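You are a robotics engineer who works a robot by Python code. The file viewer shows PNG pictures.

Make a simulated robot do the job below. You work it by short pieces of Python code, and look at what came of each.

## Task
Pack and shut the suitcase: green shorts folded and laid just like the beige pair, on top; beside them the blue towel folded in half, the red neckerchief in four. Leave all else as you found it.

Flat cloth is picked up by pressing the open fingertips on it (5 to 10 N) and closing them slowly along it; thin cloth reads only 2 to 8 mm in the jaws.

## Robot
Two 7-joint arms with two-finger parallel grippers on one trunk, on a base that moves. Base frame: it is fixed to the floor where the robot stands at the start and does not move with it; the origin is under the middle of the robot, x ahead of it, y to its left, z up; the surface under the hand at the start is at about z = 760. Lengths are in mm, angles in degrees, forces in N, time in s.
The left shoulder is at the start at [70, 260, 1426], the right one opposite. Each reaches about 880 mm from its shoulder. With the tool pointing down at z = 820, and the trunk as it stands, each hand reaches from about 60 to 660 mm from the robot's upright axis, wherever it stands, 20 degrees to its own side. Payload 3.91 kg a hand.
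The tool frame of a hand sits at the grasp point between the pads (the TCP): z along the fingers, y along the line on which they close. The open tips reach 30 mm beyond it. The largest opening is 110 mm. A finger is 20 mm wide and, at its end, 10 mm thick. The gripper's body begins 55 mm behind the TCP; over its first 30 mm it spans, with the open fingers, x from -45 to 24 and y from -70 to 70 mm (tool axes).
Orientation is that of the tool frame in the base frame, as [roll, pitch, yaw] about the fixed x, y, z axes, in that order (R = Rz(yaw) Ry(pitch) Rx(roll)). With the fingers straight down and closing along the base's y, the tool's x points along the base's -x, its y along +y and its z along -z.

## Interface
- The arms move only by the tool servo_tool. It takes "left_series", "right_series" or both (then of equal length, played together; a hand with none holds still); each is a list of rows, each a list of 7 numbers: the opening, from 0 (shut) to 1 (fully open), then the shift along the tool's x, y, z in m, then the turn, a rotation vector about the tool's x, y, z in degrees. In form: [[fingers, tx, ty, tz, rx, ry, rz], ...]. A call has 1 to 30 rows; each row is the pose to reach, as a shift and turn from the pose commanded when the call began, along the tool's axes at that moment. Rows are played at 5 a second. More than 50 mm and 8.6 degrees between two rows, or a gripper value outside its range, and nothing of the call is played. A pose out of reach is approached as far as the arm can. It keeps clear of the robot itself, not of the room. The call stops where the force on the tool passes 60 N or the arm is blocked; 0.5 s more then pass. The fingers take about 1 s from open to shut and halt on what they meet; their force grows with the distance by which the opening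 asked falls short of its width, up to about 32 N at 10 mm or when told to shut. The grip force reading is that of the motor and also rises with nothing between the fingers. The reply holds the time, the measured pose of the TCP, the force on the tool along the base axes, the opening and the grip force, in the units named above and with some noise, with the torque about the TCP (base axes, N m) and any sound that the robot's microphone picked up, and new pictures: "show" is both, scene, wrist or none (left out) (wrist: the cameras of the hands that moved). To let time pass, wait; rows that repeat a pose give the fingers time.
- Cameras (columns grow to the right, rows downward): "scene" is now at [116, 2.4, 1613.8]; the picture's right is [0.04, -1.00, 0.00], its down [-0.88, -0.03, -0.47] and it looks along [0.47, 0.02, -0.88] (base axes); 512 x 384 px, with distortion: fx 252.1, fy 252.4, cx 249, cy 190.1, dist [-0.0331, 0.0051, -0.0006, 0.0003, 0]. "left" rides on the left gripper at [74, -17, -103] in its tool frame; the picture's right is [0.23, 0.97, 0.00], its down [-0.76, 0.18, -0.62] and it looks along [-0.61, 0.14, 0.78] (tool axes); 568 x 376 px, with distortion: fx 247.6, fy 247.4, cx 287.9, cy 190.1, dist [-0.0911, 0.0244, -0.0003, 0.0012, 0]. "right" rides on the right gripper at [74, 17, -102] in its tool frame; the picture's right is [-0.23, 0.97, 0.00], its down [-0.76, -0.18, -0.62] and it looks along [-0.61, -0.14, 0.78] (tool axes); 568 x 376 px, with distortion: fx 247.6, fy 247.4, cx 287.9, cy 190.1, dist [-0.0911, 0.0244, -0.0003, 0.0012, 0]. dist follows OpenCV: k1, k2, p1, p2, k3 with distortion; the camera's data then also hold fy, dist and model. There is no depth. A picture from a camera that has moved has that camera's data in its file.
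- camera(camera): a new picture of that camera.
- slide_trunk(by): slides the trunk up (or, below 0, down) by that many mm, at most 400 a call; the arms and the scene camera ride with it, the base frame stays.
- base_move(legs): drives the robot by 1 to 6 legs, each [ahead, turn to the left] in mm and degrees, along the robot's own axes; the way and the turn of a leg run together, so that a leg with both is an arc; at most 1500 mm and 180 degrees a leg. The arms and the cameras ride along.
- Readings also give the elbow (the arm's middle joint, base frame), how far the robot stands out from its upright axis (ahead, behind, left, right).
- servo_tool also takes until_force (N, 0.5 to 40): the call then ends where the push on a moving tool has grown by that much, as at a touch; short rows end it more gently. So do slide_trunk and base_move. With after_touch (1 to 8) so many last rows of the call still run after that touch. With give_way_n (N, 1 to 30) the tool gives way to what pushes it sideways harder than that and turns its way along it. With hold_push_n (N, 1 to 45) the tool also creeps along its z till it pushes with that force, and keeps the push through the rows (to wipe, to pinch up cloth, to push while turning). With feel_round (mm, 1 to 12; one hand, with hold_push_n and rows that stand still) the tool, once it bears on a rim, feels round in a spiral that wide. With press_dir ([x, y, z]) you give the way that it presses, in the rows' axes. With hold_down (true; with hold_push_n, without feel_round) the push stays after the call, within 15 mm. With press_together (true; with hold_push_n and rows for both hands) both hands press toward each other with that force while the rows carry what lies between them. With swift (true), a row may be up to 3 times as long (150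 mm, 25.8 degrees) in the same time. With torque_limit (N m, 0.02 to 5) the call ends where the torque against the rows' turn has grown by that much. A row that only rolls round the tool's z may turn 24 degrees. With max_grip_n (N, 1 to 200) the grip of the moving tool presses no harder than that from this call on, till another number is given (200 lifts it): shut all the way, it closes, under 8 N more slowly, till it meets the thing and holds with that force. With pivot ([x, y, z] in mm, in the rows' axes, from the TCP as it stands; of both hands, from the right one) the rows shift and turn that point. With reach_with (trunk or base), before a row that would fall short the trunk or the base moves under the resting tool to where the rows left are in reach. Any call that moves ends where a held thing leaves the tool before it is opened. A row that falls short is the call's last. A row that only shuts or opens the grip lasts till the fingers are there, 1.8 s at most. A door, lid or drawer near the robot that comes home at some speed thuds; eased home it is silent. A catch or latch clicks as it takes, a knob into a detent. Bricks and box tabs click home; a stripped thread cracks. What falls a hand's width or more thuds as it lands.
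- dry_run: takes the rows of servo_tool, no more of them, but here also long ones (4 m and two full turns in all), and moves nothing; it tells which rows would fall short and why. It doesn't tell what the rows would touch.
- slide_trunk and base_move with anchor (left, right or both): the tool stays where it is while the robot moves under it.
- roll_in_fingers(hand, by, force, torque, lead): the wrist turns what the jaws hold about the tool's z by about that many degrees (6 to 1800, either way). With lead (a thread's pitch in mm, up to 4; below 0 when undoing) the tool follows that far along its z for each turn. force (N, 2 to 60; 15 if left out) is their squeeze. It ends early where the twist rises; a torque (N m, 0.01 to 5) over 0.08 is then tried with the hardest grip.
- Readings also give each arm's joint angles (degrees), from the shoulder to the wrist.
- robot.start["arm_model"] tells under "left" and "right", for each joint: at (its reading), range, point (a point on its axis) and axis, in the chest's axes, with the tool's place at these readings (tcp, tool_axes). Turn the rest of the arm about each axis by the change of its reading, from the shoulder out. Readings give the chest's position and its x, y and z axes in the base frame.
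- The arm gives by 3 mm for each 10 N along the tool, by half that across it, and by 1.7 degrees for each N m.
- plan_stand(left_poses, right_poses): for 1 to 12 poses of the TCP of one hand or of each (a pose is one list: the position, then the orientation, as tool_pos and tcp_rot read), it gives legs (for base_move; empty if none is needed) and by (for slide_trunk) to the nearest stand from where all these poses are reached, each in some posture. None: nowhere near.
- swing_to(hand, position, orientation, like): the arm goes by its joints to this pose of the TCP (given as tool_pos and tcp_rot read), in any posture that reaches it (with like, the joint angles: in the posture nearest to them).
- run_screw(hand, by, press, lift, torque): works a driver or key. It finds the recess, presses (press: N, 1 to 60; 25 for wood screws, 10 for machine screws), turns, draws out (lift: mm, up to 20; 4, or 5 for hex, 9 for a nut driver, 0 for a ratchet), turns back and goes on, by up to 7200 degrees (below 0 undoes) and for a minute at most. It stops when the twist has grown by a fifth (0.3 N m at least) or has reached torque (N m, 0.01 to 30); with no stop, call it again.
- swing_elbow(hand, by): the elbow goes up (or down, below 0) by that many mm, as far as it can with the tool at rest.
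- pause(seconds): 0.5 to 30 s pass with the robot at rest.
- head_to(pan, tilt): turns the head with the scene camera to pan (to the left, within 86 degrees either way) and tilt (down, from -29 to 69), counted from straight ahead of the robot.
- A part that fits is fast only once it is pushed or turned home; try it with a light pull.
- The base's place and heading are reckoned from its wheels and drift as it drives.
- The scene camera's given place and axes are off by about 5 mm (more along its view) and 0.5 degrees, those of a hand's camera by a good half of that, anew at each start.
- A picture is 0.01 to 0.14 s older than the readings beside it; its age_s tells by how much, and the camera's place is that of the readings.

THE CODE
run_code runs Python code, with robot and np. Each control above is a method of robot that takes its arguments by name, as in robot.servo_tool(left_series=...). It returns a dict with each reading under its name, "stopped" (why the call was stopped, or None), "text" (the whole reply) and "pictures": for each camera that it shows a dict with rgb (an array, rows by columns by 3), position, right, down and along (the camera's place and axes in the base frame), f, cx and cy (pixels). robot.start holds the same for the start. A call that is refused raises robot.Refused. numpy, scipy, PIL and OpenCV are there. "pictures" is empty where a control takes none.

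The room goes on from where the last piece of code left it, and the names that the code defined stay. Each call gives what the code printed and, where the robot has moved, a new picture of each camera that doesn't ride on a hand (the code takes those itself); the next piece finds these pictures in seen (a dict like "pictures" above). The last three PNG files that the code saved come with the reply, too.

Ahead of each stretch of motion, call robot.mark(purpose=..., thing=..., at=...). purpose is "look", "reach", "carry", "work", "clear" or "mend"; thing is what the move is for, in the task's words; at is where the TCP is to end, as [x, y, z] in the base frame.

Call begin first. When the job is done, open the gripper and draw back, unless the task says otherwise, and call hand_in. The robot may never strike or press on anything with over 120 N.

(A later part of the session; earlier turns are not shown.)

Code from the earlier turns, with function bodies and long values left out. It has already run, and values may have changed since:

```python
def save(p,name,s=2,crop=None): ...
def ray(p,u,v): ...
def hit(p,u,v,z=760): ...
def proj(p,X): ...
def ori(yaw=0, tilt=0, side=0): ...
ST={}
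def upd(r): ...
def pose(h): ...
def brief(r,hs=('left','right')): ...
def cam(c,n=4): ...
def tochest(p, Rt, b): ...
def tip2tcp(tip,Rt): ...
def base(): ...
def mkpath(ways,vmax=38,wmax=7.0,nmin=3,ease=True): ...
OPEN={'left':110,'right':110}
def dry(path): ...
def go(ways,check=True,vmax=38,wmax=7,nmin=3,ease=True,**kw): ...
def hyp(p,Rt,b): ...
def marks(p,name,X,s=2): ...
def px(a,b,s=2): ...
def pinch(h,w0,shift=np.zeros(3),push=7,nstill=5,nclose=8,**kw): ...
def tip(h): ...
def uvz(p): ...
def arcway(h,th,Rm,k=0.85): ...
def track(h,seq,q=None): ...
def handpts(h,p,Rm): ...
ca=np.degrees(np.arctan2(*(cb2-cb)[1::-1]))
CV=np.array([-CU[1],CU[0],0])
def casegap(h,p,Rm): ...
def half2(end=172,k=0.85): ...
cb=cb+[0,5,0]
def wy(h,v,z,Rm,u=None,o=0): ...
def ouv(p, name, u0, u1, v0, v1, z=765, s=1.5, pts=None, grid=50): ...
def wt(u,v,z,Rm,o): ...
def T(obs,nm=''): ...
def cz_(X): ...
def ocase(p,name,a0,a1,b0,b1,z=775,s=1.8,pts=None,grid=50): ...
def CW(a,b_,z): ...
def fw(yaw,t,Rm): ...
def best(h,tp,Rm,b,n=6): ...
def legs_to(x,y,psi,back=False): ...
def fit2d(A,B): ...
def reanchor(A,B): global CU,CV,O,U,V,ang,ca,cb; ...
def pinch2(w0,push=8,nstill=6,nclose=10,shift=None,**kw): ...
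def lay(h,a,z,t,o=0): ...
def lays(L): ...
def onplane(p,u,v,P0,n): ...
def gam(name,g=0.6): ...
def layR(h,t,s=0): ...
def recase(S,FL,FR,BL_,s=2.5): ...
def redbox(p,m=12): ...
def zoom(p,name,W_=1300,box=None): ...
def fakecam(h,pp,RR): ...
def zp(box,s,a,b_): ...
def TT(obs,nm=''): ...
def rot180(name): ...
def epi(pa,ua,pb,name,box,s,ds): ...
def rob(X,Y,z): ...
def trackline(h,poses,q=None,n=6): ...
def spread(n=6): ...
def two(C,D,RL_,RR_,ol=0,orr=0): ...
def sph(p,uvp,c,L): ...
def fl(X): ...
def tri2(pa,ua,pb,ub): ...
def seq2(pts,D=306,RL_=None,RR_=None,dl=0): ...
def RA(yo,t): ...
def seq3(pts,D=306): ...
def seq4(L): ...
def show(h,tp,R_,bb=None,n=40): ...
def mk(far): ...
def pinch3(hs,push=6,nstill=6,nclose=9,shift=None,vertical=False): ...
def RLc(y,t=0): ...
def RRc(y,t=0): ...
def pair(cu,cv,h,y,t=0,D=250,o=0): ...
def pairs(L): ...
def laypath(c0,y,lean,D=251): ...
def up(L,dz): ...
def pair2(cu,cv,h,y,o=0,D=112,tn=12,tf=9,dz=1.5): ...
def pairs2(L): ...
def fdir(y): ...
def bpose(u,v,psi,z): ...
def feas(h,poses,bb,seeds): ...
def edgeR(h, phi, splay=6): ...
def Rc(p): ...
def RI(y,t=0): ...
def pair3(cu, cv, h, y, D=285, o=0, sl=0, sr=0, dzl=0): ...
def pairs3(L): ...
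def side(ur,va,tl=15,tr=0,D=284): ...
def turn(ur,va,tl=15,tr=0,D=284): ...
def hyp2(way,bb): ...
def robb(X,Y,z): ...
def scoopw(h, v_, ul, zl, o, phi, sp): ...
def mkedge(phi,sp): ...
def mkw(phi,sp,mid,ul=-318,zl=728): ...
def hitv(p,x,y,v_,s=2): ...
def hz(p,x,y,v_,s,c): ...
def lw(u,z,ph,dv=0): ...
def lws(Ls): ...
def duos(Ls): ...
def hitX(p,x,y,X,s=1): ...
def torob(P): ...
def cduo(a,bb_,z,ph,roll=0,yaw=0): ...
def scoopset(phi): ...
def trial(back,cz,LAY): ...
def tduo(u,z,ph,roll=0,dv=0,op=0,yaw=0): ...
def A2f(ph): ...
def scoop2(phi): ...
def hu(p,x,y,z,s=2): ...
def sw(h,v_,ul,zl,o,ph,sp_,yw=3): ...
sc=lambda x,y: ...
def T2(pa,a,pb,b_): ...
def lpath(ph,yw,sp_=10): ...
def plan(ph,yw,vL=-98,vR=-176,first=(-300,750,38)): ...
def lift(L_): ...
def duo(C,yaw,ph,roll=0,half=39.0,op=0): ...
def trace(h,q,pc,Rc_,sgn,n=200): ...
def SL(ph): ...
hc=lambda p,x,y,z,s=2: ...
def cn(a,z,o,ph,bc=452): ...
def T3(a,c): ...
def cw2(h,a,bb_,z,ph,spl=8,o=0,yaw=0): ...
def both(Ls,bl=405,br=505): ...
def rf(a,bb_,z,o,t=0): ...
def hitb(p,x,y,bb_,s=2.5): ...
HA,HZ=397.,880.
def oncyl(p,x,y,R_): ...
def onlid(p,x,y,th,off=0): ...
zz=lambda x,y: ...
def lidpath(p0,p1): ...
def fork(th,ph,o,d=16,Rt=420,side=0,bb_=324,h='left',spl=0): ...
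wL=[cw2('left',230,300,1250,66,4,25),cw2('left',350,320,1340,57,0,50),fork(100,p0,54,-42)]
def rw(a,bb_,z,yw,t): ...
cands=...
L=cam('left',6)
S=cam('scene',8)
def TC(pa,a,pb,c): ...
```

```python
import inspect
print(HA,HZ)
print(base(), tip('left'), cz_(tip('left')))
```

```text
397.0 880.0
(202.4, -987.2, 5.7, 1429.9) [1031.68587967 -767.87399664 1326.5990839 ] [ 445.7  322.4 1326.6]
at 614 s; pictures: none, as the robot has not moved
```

```python
S=cam('scene');L=cam('left');Rr_=cam('right')
save(S,'s.png',2);save(L,'l.png',2);save(Rr_,'r.png',2)
print(pose('left'),OPEN)
print(L['position'],cz_(np.array(L['position'])))
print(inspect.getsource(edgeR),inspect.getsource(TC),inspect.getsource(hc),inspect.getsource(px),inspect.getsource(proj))
print({k:v for k,v in ST.items()})
```

```text
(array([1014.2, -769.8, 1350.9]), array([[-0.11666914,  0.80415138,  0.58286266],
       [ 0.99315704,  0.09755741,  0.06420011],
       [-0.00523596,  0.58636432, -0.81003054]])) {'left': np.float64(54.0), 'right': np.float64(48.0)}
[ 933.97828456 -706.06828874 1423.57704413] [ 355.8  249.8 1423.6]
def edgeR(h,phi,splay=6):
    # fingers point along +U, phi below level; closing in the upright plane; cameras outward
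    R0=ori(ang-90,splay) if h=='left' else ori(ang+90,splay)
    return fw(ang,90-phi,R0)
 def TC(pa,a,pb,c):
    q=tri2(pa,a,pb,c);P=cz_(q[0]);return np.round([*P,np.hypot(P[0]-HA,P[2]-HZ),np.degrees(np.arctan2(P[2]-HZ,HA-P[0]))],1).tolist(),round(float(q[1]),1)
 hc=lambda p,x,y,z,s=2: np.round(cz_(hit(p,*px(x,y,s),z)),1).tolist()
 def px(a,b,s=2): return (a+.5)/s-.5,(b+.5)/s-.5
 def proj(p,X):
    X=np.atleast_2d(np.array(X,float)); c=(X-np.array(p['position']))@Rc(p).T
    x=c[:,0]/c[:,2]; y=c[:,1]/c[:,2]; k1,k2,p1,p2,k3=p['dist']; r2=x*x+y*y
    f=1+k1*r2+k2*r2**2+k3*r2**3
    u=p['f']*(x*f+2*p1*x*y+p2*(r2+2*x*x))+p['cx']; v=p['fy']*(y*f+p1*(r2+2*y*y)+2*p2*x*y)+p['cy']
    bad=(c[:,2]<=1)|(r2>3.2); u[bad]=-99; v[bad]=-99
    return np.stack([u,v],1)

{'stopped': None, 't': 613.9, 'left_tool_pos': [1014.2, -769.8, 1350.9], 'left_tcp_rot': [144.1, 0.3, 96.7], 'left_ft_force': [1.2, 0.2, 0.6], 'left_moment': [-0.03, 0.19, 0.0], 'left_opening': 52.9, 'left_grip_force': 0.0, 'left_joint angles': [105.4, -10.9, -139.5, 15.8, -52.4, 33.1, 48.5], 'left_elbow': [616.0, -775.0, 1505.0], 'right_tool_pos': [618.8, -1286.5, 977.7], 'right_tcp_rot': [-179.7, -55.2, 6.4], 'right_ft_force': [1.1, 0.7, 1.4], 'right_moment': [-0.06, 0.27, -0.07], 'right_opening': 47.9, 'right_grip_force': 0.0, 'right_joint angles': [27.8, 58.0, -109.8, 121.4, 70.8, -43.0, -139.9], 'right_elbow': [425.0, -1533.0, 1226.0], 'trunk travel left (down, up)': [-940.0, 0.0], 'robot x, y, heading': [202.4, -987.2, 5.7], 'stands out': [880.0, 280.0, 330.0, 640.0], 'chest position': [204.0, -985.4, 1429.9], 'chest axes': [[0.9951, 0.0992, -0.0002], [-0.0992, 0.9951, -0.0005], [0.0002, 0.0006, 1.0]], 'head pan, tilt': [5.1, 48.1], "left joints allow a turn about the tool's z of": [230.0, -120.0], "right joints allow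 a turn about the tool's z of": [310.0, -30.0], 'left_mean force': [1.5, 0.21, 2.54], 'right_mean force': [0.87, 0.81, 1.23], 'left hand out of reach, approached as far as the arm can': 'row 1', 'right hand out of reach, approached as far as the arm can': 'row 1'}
at 614 s; pictures: s.png, l.png, r.png
```

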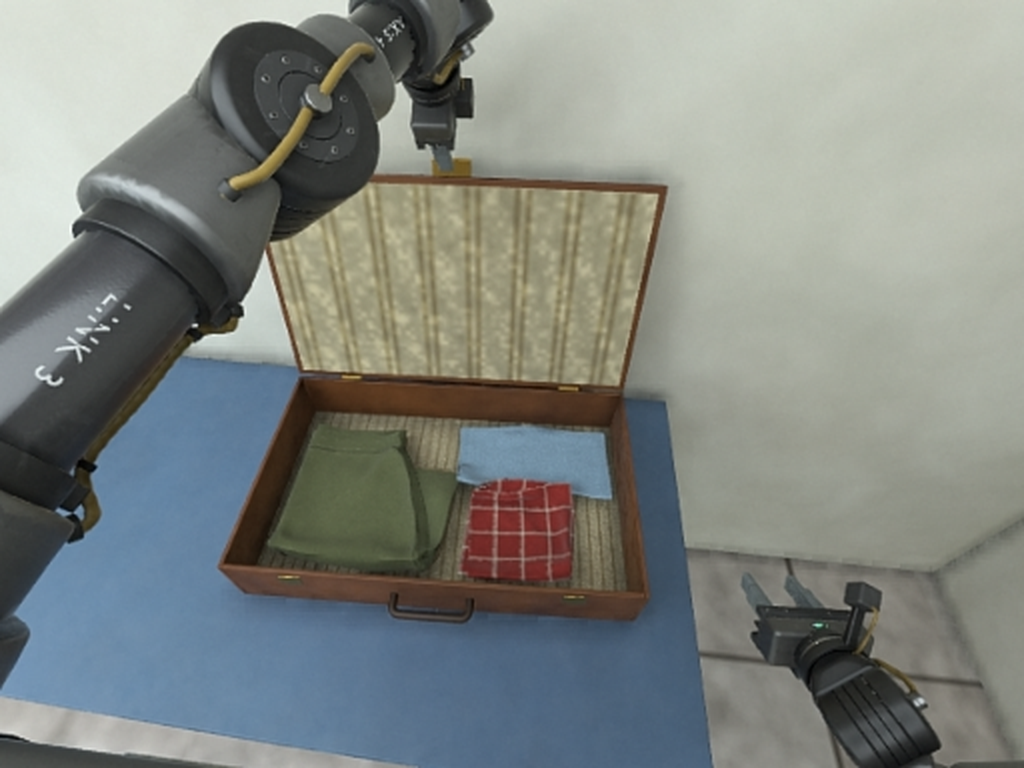

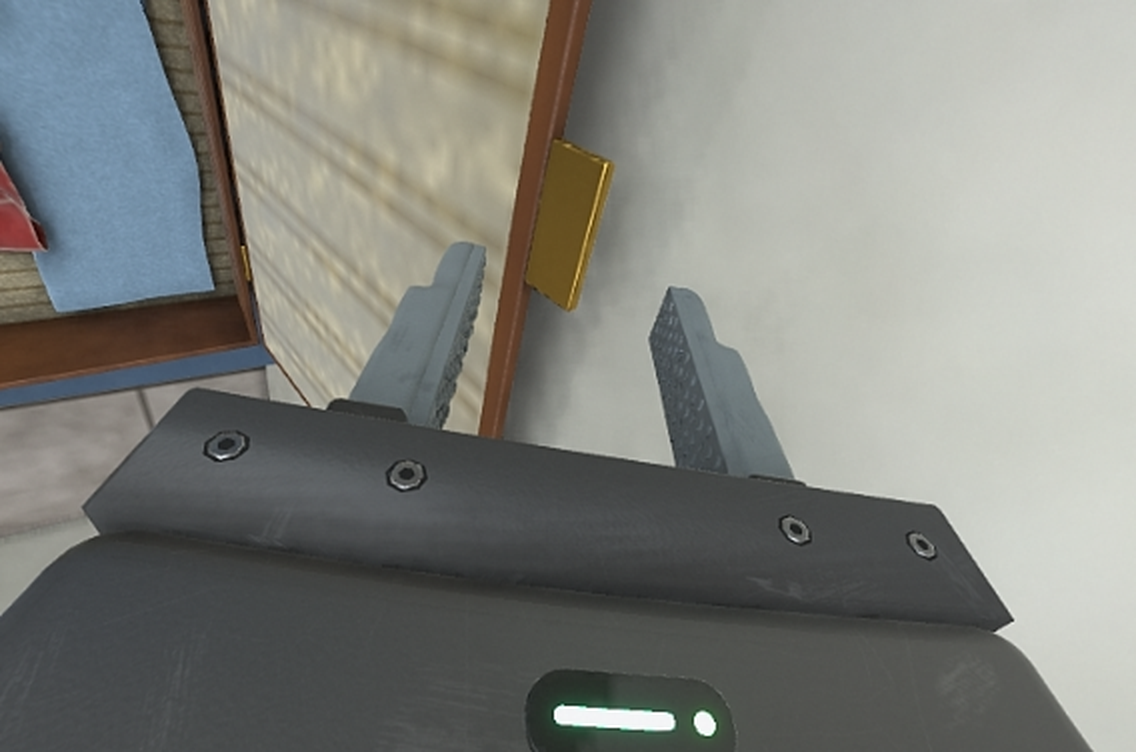

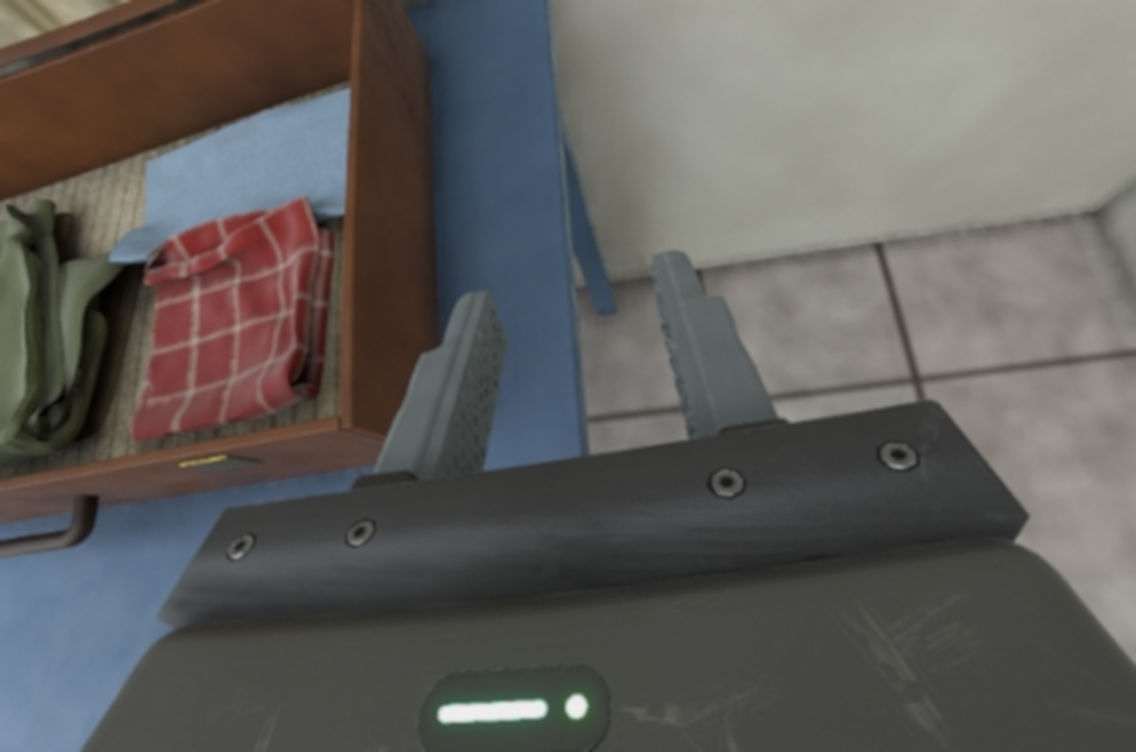

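```python
S=cam('scene',12);Rr_=cam('right',12)
save(S,'s.png',6,(200,195,330,310));save(Rr_,'r.png',5,(0,30,200,250))
ocase(S,'o.png',-30,420,-20,680,785,1.6)
```

```text
at 614 s; pictures: s.png, r.png, o.png
```

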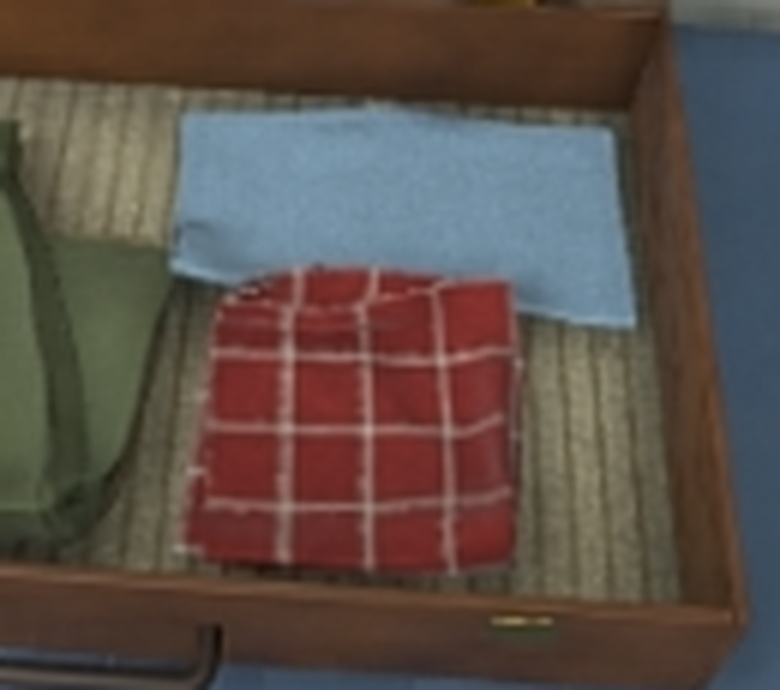

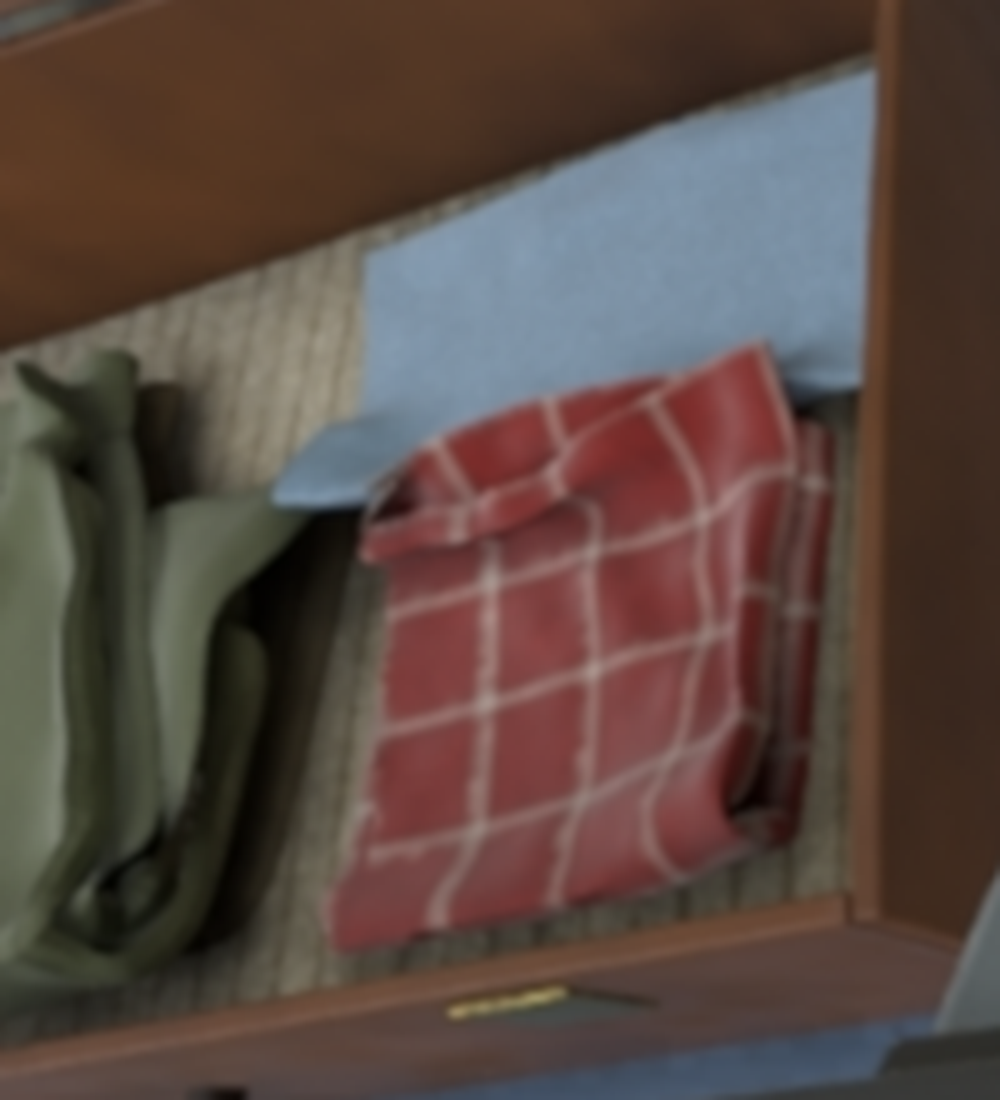

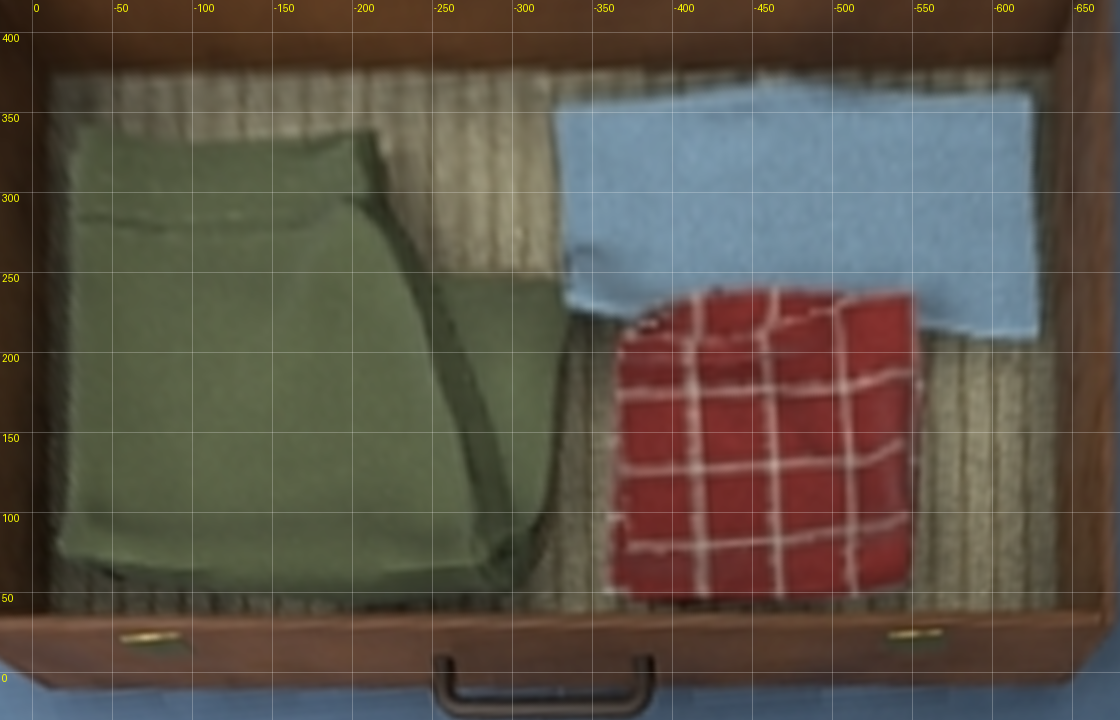

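```python
HA,HZ=395.5,878.0
RT=421.0
w=fork(101,54,46,d=17,Rt=RT,side=17)
print(cz_(w[0]+w[1][:,2]*30))
w1=fork(101,54,50,d=-8,Rt=RT,side=10)
path=mkpath({'left':[w1,w]},18,5,4)
print(dry(path))
```

```text
[ 472.1  324.  1267.5]
left hand would fall short: row 3, 4, 5 (row 3: joint 3 at its end (1 is at the shoulder); short by 19.0 mm and 0.0 degrees; another posture of the arm reaches the last pose; with reach_with the robot looks for a place from which the rows are in reach)
at 614 s; pictures: scene
```

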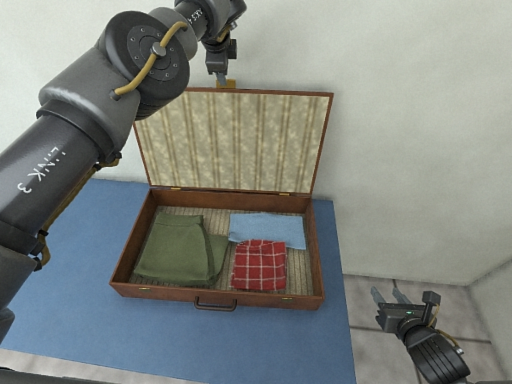

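```python
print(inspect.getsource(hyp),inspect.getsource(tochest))
print(robot.start['arm_model']['left'])
for ph in (54,53,52,50,48,46):
    w=fork(101,ph,46,d=17,Rt=RT,side=17);w1=fork(101,(ph+54)/2,50,d=-8,Rt=RT,side=10)
    print(ph,dry(mkpath({'left':[w1,w]},18,5,4))[:170])
```

```text
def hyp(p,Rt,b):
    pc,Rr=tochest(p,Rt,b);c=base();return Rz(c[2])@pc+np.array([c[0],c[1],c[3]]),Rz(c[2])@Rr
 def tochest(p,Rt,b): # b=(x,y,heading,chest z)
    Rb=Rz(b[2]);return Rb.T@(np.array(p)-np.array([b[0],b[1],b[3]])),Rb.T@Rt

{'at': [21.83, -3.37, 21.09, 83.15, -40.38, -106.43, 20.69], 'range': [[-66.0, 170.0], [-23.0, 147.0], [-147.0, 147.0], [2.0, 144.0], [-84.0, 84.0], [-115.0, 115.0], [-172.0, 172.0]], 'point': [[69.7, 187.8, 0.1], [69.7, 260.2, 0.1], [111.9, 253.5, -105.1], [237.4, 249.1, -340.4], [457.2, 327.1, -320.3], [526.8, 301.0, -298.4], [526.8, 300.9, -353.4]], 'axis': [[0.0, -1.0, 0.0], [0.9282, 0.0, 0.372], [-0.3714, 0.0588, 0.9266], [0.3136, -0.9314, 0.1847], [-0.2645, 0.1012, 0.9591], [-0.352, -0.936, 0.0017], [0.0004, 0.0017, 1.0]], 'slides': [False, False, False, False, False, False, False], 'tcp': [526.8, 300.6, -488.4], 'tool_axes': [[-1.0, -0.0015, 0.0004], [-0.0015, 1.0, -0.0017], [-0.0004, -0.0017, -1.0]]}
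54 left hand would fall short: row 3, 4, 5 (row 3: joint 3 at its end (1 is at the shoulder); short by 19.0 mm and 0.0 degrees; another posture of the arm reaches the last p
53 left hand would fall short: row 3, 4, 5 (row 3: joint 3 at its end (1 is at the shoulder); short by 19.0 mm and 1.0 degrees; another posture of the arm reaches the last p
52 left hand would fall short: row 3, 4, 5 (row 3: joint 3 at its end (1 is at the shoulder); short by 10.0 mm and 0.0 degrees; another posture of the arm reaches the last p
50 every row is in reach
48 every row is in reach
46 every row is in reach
at 614 s; pictures: scene
```

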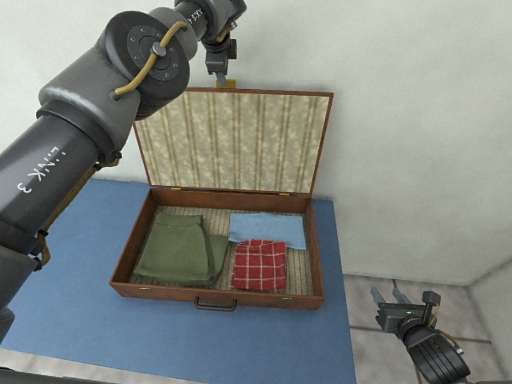

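```python
def fk(th,ph,o,d,u):  # u: gap between the tab's edge and the far (upper) pad
    return fork(th,ph,o,d=d,Rt=RT,side=o/2-u)
w1=fork(101,52,52,d=-6,Rt=RT,side=12);w2=fk(101,50,52,20,5)
def sched(th):
    ph=np.interp(th,[0,20,54,80,101],[35,42,52,54,50]);o=np.interp(th,[0,30,54,65,80,90,101],[26,22,22,26,34,42,52])
    d=np.interp(th,[0,54,101],[15,16,20]);u=np.interp(th,[0,35,54,70,101],[1,1,.5,0,0])*o
    return fk(th,ph,o,d,u)
for th1 in (70,50,40,30,20,10,0):
    ws=[w1,w2]+[sched(t) for t in np.arange(100,th1-1,-5)]
    print(th1,dry(mkpath({'left':ws},30,5,4))[:200])
b=base()
for back in (100,150,200):
    hb=(b[0]-back*np.cos(np.radians(b[2])),b[1]-back*np.sin(np.radians(b[2])),b[2],b[3])
    for th1 in (70,60,50):
        ws=[w1,w2]+[sched(t) for t in np.arange(100,th1-1,-5)]+[hyp2(sched(t),hb) for t in np.arange(th1,-1,-5)]
        print(back,th1,dry(mkpath({'left':ws},30,5,4))[:200])
```

```text
70 every row is in reach
50 every row is in reach
40 every row is in reach
30 left hand would fall short: row 22, 23 (row 22: joint 2, 3, 5, 7 at its end (1 is at the shoulder); short by 5.0 mm and 0.0 degrees; the last pose is in reach with the trunk moved by -300.0 mm; with r
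20 left hand would fall short: row 22, 23, 24, 25, 26 (row 22: joint 2, 3, 5, 7 at its end (1 is at the shoulder); short by 7.0 mm and 0.0 degrees; another posture of the arm reaches the last pose; with 
10 left hand would fall short: row 23, 24, 25, 26, 27, 28, 29 (row 23: joint 2, 3, 5, 7 at its end (1 is at the shoulder); short by 27.0 mm and 1.0 degrees; another posture of the arm reaches the last po
0 left hand would fall short: row 22, 23, 24, 25, 26, 27, 28, 29, 30 (row 22: joint 2, 3, 5, 7 at its end (1 is at the shoulder); short by 24.0 mm and 1.0 degrees; another posture of the arm reaches the
100 70 every row is in reach
100 60 every row is in reach
100 50 every row is in reach
150 70 every row is in reach
150 60 every row is in reach
150 50 every row is in reach
200 70 every row is in reach
200 60 every row is in reach
200 50 every row is in reach
at 614 s; pictures: scene
```

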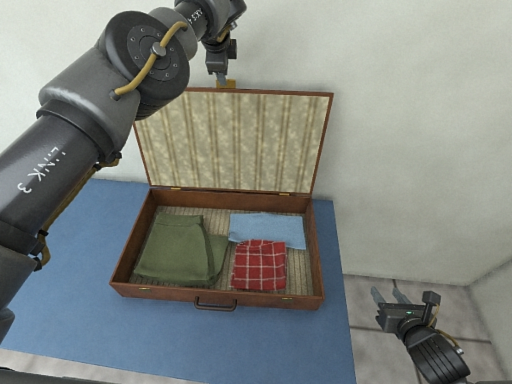

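```python
robot.mark(purpose='reach',thing='suitcase lid',at=w2[0].round().tolist())
r=go({'left':[w1,w2]},vmax=18,wmax=4,nmin=5,until_force=8)
print(cz_(tip('left')))
L=cam('left');save(L,'l.png',2)
```

```text
t 617.1 stopped None base [202.4, -987.2, 5.7] chest z 1430.9
  left [1039.7, -769.5, 1285.7] [140.3, -0.1, 96.7] F [1.1, 0.7, 0.5] open 52.9 0.1 q [98.7, -10.8, -147.7, 16.9, -39.1, 29.5, 59.3] elb [623.0, -771.0, 1461.0]
  # left joints allow a turn about the tool's z of: [230.0, -110.0]
  rows 5 err {'left': [0.3, -0.9, 0.3]}
[ 472.7  324.9 1262.6]
at 617 s; pictures: scene, l.png
```

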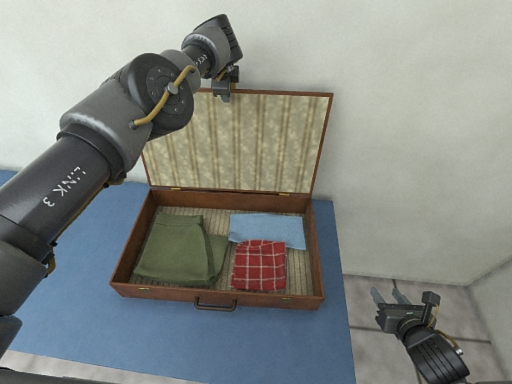

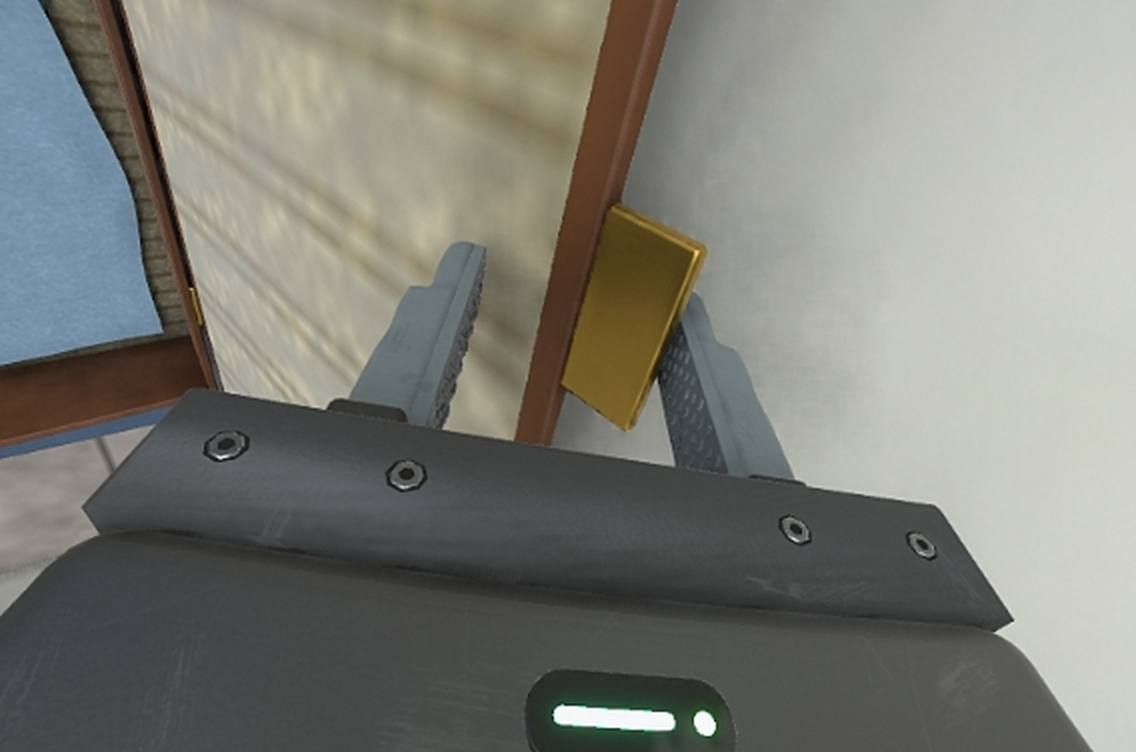

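```python
def hb_(p,x,y,bb_,s=2):
    o_=np.array(p['position']);X=hit(p,*px(x,y,s),0);
    d_=ray(p,*px(x,y,s));d_=np.array(d_[1] if isinstance(d_,tuple) else d_,float)
    c0=(o_-cb)@(-CV);dv=d_@(-CV);t_=(bb_-c0)/dv;return o_+t_*d_
def lidc(X):
    P=cz_(X);p_,R_=pose('left');q=R_.T@(X-p_)
    return dict(case=P.tolist(),r=round(float(np.hypot(P[0]-HA,P[2]-HZ)),1),th=round(float(np.degrees(np.arctan2(P[2]-HZ,HA-P[0]))),1),tool=q.round(1).tolist())
for nm,x,y,bb_ in (('near outer front',698,247,292),('near outer back',707,248,292),('far outer',627,430,352),('near root',613,206,292),('far root',562,385,352),('panel edge in',585,150,292)):
    print(nm,lidc(hb_(L,x,y,bb_)))
print(proj(L,[CW(476,292,1291.5),CW(476,352,1291.5)])*2+.5)
```

```text
near outer front {'case': [474.4, 292.0, 1295.3], 'r': 424.7, 'th': 100.7, 'tool': [32.9, 22.2, 6.0]}
near outer back {'case': [476.7, 292.0, 1296.3], 'r': 426.1, 'th': 101.0, 'tool': [32.9, 24.6, 6.7]}
far outer {'case': [474.8, 352.0, 1295.8], 'r': 425.3, 'th': 100.7, 'tool': [-27.1, 22.8, 5.8]}
near root {'case': [469.0, 292.0, 1271.4], 'r': 400.2, 'th': 100.6, 'tool': [32.9, 2.8, 21.0]}
far root {'case': [469.3, 352.0, 1270.3], 'r': 399.2, 'th': 100.7, 'tool': [-27.1, 2.4, 21.9]}
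panel edge in {'case': [496.8, 292.0, 1228.0], 'r': 364.4, 'th': 106.1, 'tool': [32.8, -3.5, 72.1]}
[[689.87102327 239.11917803]
 [620.35551576 419.87335007]]
at 617 s; pictures: none, as the robot has not moved
```

```python
RT=423.5
def sched(th):
    ph=np.interp(th,[0,20,54,80,101],[35,42,52,54,50]);o=np.interp(th,[0,30,54,65,80,90,101],[26,22,22,26,34,42,52])
    d=np.interp(th,[0,54,80,101],[16,17,20,23]);u=np.interp(th,[0,35,54,70,101],[1,1,.5,0,0])*o
    return fk(th,ph,o,d,u)
ws=[sched(t) for t in (98,94,90,86,82,78)]
robot.mark(purpose='work',thing='suitcase lid',at=ws[-1][0].round().tolist())
r=go({'left':ws},vmax=16,wmax=4,until_force=14)
print(cz_(tip('left')))
L=cam('left');save(L,'l.png',2)
```

```text
t 624.1 stopped None base [202.4, -987.2, 5.7] chest z 1430.0
  left [875.0, -787.6, 1290.9] [143.2, -0.1, 96.2] F [1.0, 0.1, 0.3] open 33.0 0.0 q [113.2, 14.3, -114.7, 87.5, -61.7, -12.0, 73.4] elb [588.0, -620.0, 1565.0]
  # left joints allow a turn about the tool's z of: [260.0, -110.0]
  rows 13 err {'left': [-0.3, -0.0, 0.1]}
[ 305.8  324.1 1266.9]
at 624 s; pictures: scene, l.png
```

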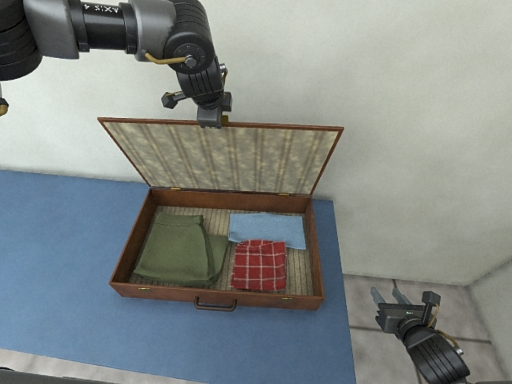

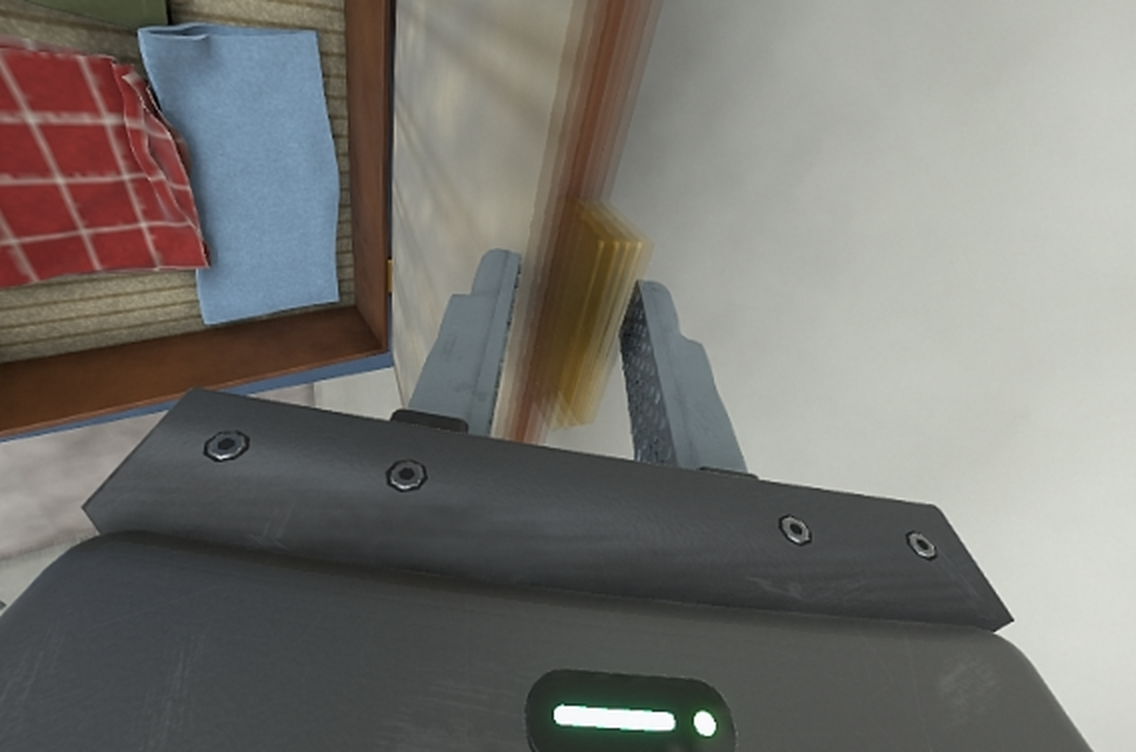

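```python
L=cam('left');save(L,'l.png',4,(200,60,380,250))
L2=cam('left',2);print(np.abs(L['rgb'].astype(float)-L2['rgb'])[80:220,250:340].mean())
```

```text
0.8916402116402117
at 624 s; pictures: l.png
```

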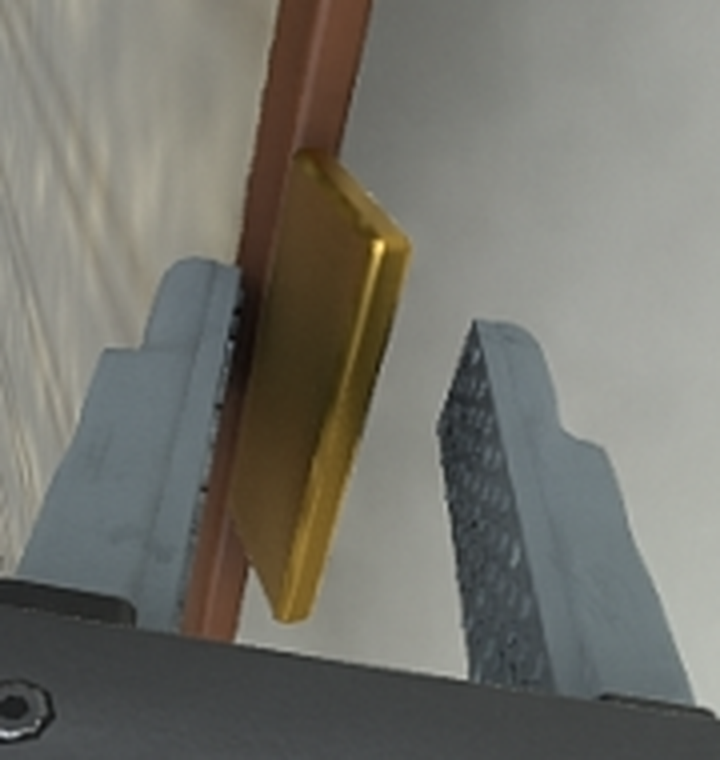

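```python
def cpx(x,y,s=4,c=(200,60)): return ((x+.5)/s-.5+c[0]+.5)*2-.5,((y+.5)/s-.5+c[1]+.5)*2-.5
for nm,x,y,bb_ in (('near outer front',374,243,292),('near outer back',409,247,292),('far outer f',277,620,352),('far outer b',307,618,352),('near root f',294,155,292),('far root',228,505,352)):
    print(nm,lidc(hb_(L,*cpx(x,y),bb_)))
print(ST['left_ft_force'])
```

```text
near outer front {'case': [283.2, 292.0, 1290.3], 'r': 427.3, 'th': 74.8, 'tool': [31.9, -4.3, -2.3]}
near outer back {'case': [286.9, 292.0, 1291.8], 'r': 427.8, 'th': 75.3, 'tool': [32.0, -0.4, -1.4]}
far outer f {'case': [285.1, 352.0, 1287.5], 'r': 424.1, 'th': 74.9, 'tool': [-28.1, -4.0, 1.2]}
far outer b {'case': [289.4, 352.0, 1289.0], 'r': 424.5, 'th': 75.5, 'tool': [-28.0, 0.4, 2.6]}
near root f {'case': [288.7, 292.0, 1266.9], 'r': 403.3, 'th': 74.6, 'tool': [31.9, -13.9, 19.6]}
far root {'case': [292.1, 352.0, 1262.3], 'r': 398.0, 'th': 74.9, 'tool': [-28.0, -13.5, 25.6]}
[1.0, 0.1, 0.3]
at 624 s; pictures: none, as the robot has not moved
```

```python
RT=425.5
def fl(th,ph,o,d,l): return fork(th,ph,o,d=d,Rt=RT,side=l-o/2,bb_=323)
ws=[fl(70,54,30,27,10),fl(62,54,26,22.5,4),fl(55,53,24,20,0.7)]
robot.mark(purpose='work',thing='suitcase lid',at=ws[-1][0].round().tolist())
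r=go({'left':ws},vmax=22,wmax=4)
print(cz_(tip('left')))
L=cam('left');save(L,'l.png',4,(200,60,380,250))
```

```text
t 626.6 stopped None base [202.4, -987.2, 5.7] chest z 1430.0
  left [741.7, -802.5, 1241.4] [143.4, 0.1, 96.8] F [0.4, 0.2, -0.1] open 23.5 0.3 q [113.2, 15.4, -114.6, 119.5, -71.9, -24.8, 104.0] elb [586.0, -613.0, 1565.0]
  # left joints allow a turn about the tool's z of: [280.0, -70.0]
  rows 8 err {'left': [-0.7, -0.5, 0.1]}
[ 171.6  323.4 1217.3]
at 627 s; pictures: scene, l.png
```

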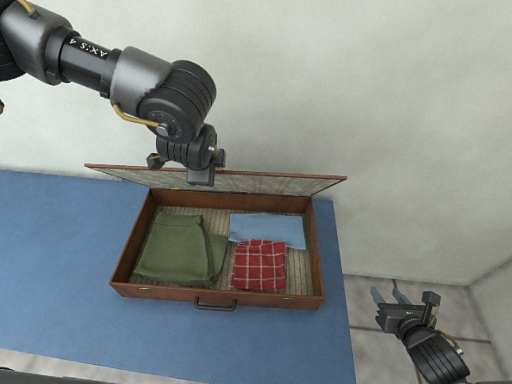

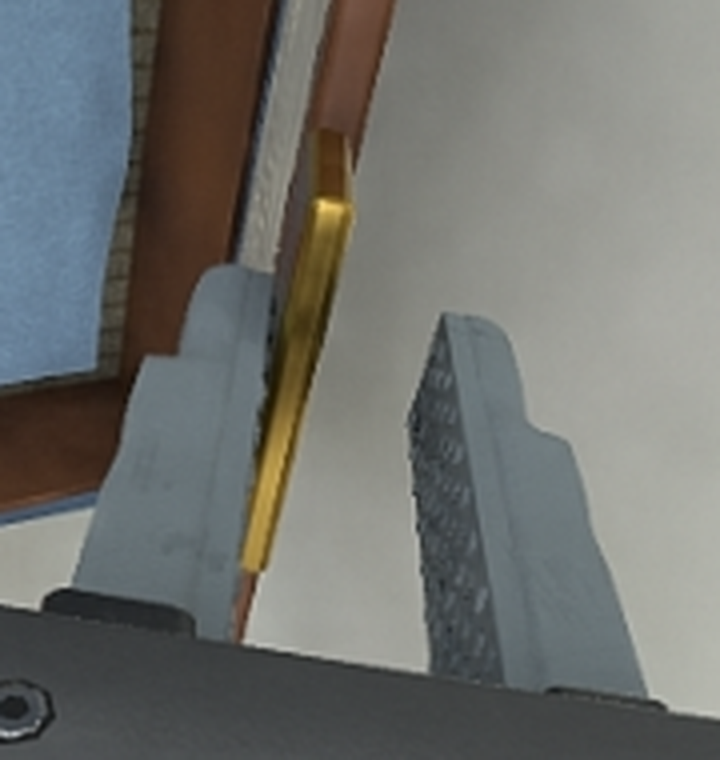

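```python
for nm,x,y,bb_ in (('near outer front',315,202,293.5),('near outer back',351,204,293.5),('far outer b',264,572,353.5),('near root f',317,130,293.5),('near root b',347,134,293.5)):
    print(nm,lidc(hb_(L,*cpx(x,y),bb_)))
def sch2(th,dd=19):
    ph=np.interp(th,[0,20,55],[33,40,53]);o=np.interp(th,[0,55],[30,24])
    return fl(th,ph,o,dd,0)
b=base()
for back in (100,130,160,200):
    hb=(b[0]-back*np.cos(np.radians(b[2])),b[1]-back*np.sin(np.radians(b[2])),b[2],b[3])
    ws=[hyp2(sch2(t),hb) for t in np.arange(55,-1,-5)]
    print(back,dry(mkpath({'left':ws},30,5,4))[:200])
```

```text
near outer front {'case': [151.5, 293.5, 1226.4], 'r': 425.3, 'th': 55.0, 'tool': [30.0, -10.6, 10.7]}
near outer back {'case': [156.1, 293.5, 1227.4], 'r': 423.5, 'th': 55.6, 'tool': [30.0, -6.3, 12.7]}
far outer b {'case': [156.3, 353.5, 1227.2], 'r': 423.3, 'th': 55.6, 'tool': [-30.0, -6.4, 12.9]}
near root f {'case': [167.3, 293.5, 1204.3], 'r': 398.2, 'th': 55.0, 'tool': [30.0, -11.1, 37.9]}
near root b {'case': [171.5, 293.5, 1205.8], 'r': 397.0, 'th': 55.7, 'tool': [29.9, -6.9, 39.2]}
100 left hand would fall short: row 16, 18 (row 16: joint 3, 5 at its end (1 is at the shoulder); short by 9.0 mm and 1.0 degrees; another posture of the arm reaches the last pose; with reach_with the rob
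130 every row is in reach
160 every row is in reach
200 every row is in reach
at 627 s; pictures: scene
```

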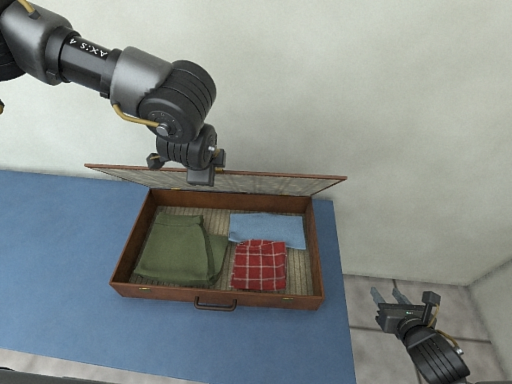

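```python
robot.mark(purpose='work',thing='suitcase lid',at=pose('left')[0].round().tolist())
r=upd(robot.base_move(legs=[[-160,0]],anchor='left'));brief(r);b=base()
print(cz_(tip('left')))
L=cam('left');save(L,'l.png',4,(200,60,380,250))
```

```text
t 630.3 stopped None base [47.3, -1000.7, 5.7] chest z 1430.1
  left [743.4, -803.8, 1241.5] [143.4, 0.1, 96.7] F [-1.0, 0.4, 0.0] open 23.5 1.3 q [107.0, 12.3, -116.5, 79.8, -57.2, -13.8, 69.0] elb [447.0, -648.0, 1527.0]
  right [458.6, -1303.3, 977.6] [-179.7, -55.2, 6.2] F [0.6, 0.3, 0.9] open 47.9 0.0 q [27.7, 57.9, -109.8, 121.4, 71.0, -43.0, -140.1] elb [265.0, -1548.0, 1226.0]
[ 173.1  324.9 1217.4]
at 630 s; pictures: scene, l.png
```

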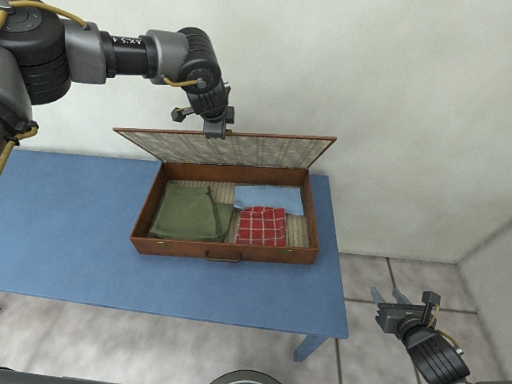

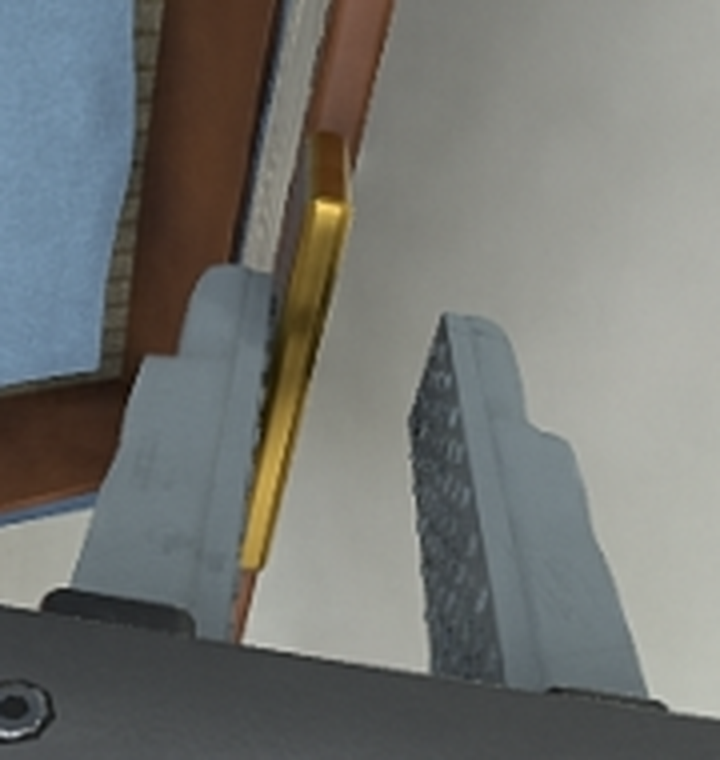

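```python
def sch2(th,dd=19):
    global RT
    RT=float(np.interp(th,[0,55],[423.5,424.0]))
    ph=np.interp(th,[0,20,55],[33,40,53]);o=np.interp(th,[0,55],[30,24])
    return fork(th,ph,o,d=dd,Rt=RT,side=-o/2,bb_=324.5)
ws=[sch2(t) for t in (50,45,40,35,30,25,20,15,10)]
robot.mark(purpose='work',thing='suitcase lid',at=ws[-1][0].round().tolist())
r=go({'left':ws},vmax=22,wmax=4)
print(cz_(tip('left')))
L=cam('left');save(L,'l.png',4,(200,60,380,250));save(L,'l2.png',2)
```

```text
t 634.4 stopped None base [47.5, -1000.7, 5.7] chest z 1430.2
  left [568.0, -823.9, 969.6] [126.4, 0.1, 96.8] F [0.8, 0.5, -1.7] open 30.3 1.3 q [76.5, 7.7, -135.2, 99.0, -44.0, -73.4, 89.2] elb [448.0, -672.0, 1321.0]
  # left joints allow a turn about the tool's z of: [280.0, -270.0]
  rows 19 err {'left': [0.6, -0.2, -0.1]}
[  2.8 324.7 951.8]
at 634 s; pictures: scene, l.png, l2.png
```

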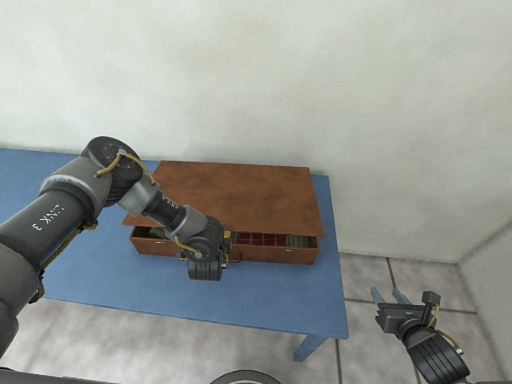

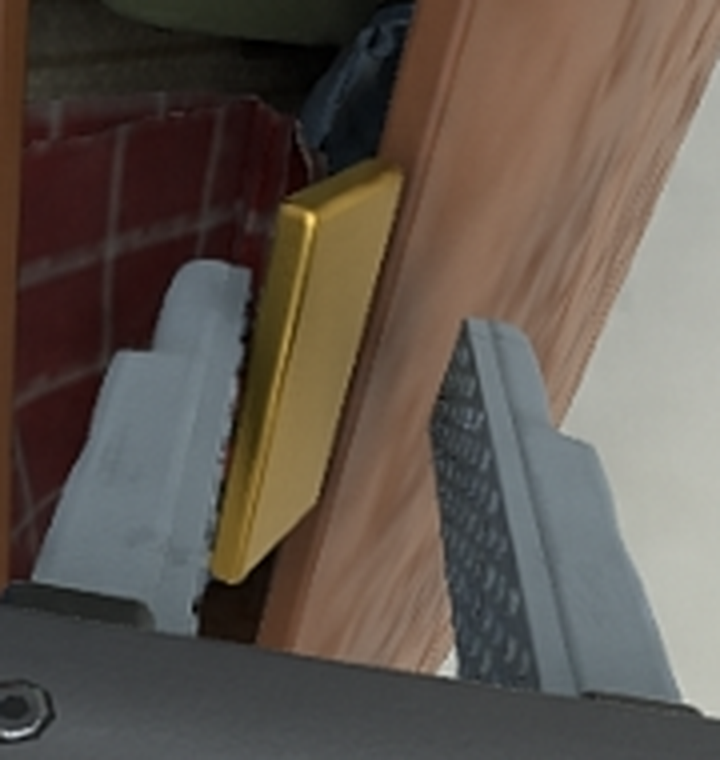

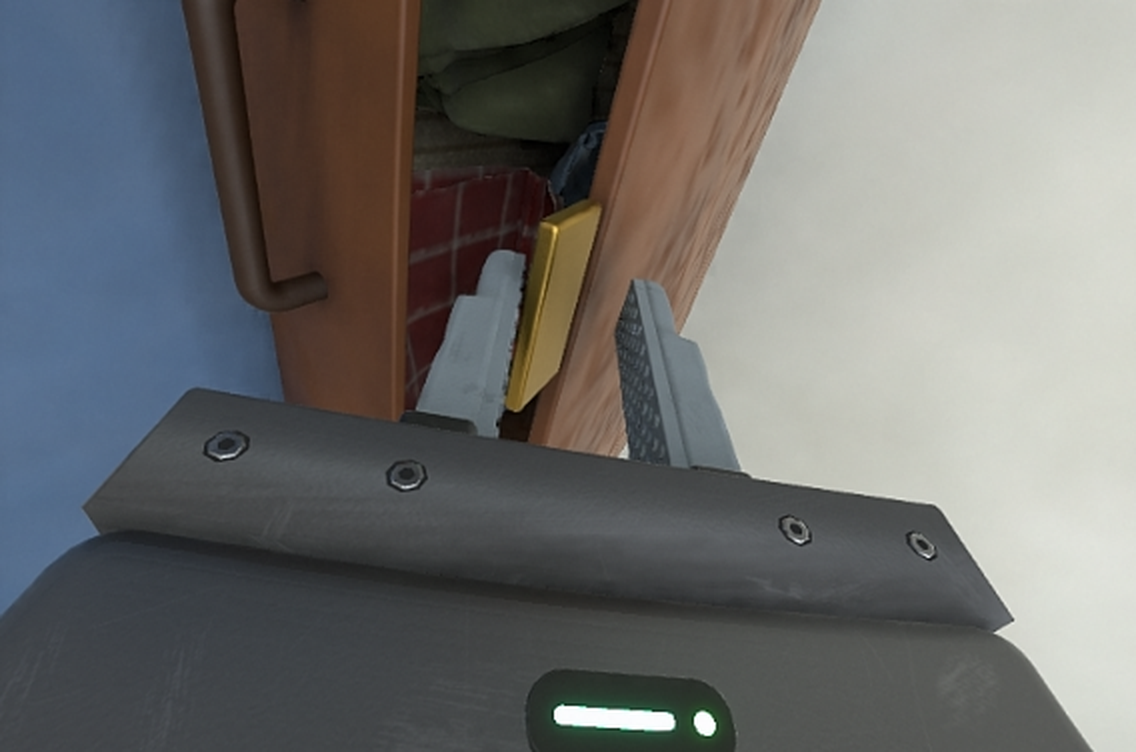

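```python
for nm,x,y,bb_ in (('near outer low',281,205,294.5),('near outer top',313,214,294.5),('far outer low',213,577,354.5),('far outer top',237,583,354.5),('near root top',403,170,294.5),('far root top',320,498,354.5)):
    print(nm,lidc(hb_(L,*cpx(x,y),bb_)))
for x,y in ((404,30),(396,200),(392,400),(419,30),(409,200),(403,400)):
    print((x,y),hc(L,x,y,874))
p_,R_=pose('left');print('lower tip',cz_(p_+R_[:,2]*30-R_[:,1]*15),'upper',cz_(p_+R_[:,2]*30+R_[:,1]*15))
```

```text
near outer low {'case': [-24.5, 294.5, 953.9], 'r': 426.8, 'th': 10.2, 'tool': [30.3, -14.4, 6.8]}
near outer top {'case': [-22.8, 294.5, 957.3], 'r': 425.8, 'th': 10.7, 'tool': [30.2, -10.7, 6.2]}
far outer low {'case': [-22.0, 354.5, 952.8], 'r': 424.1, 'th': 10.2, 'tool': [-29.7, -14.1, 9.4]}
far outer top {'case': [-20.2, 354.5, 956.0], 'r': 423.0, 'th': 10.6, 'tool': [-29.8, -10.4, 9.0]}
near root top {'case': [1.8, 294.5, 953.3], 'r': 400.8, 'th': 10.8, 'tool': [30.2, 0.7, 28.4]}
far root top {'case': [7.0, 354.5, 951.1], 'r': 395.3, 'th': 10.7, 'tool': [-29.8, 1.9, 33.8]}
(404, 30) [-0.7, 269.9, 874.0]
(396, 200) [-1.7, 322.7, 874.0]
(392, 400) [-3.0, 418.5, 874.0]
(419, 30) [4.9, 269.4, 874.0]
(409, 200) [4.0, 323.6, 874.0]
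(403, 400) [3.5, 422.2, 874.0]
lower tip [ -6.1 324.7 939.7] upper [ 11.7 324.6 963.9]
at 634 s; pictures: none, as the robot has not moved
```

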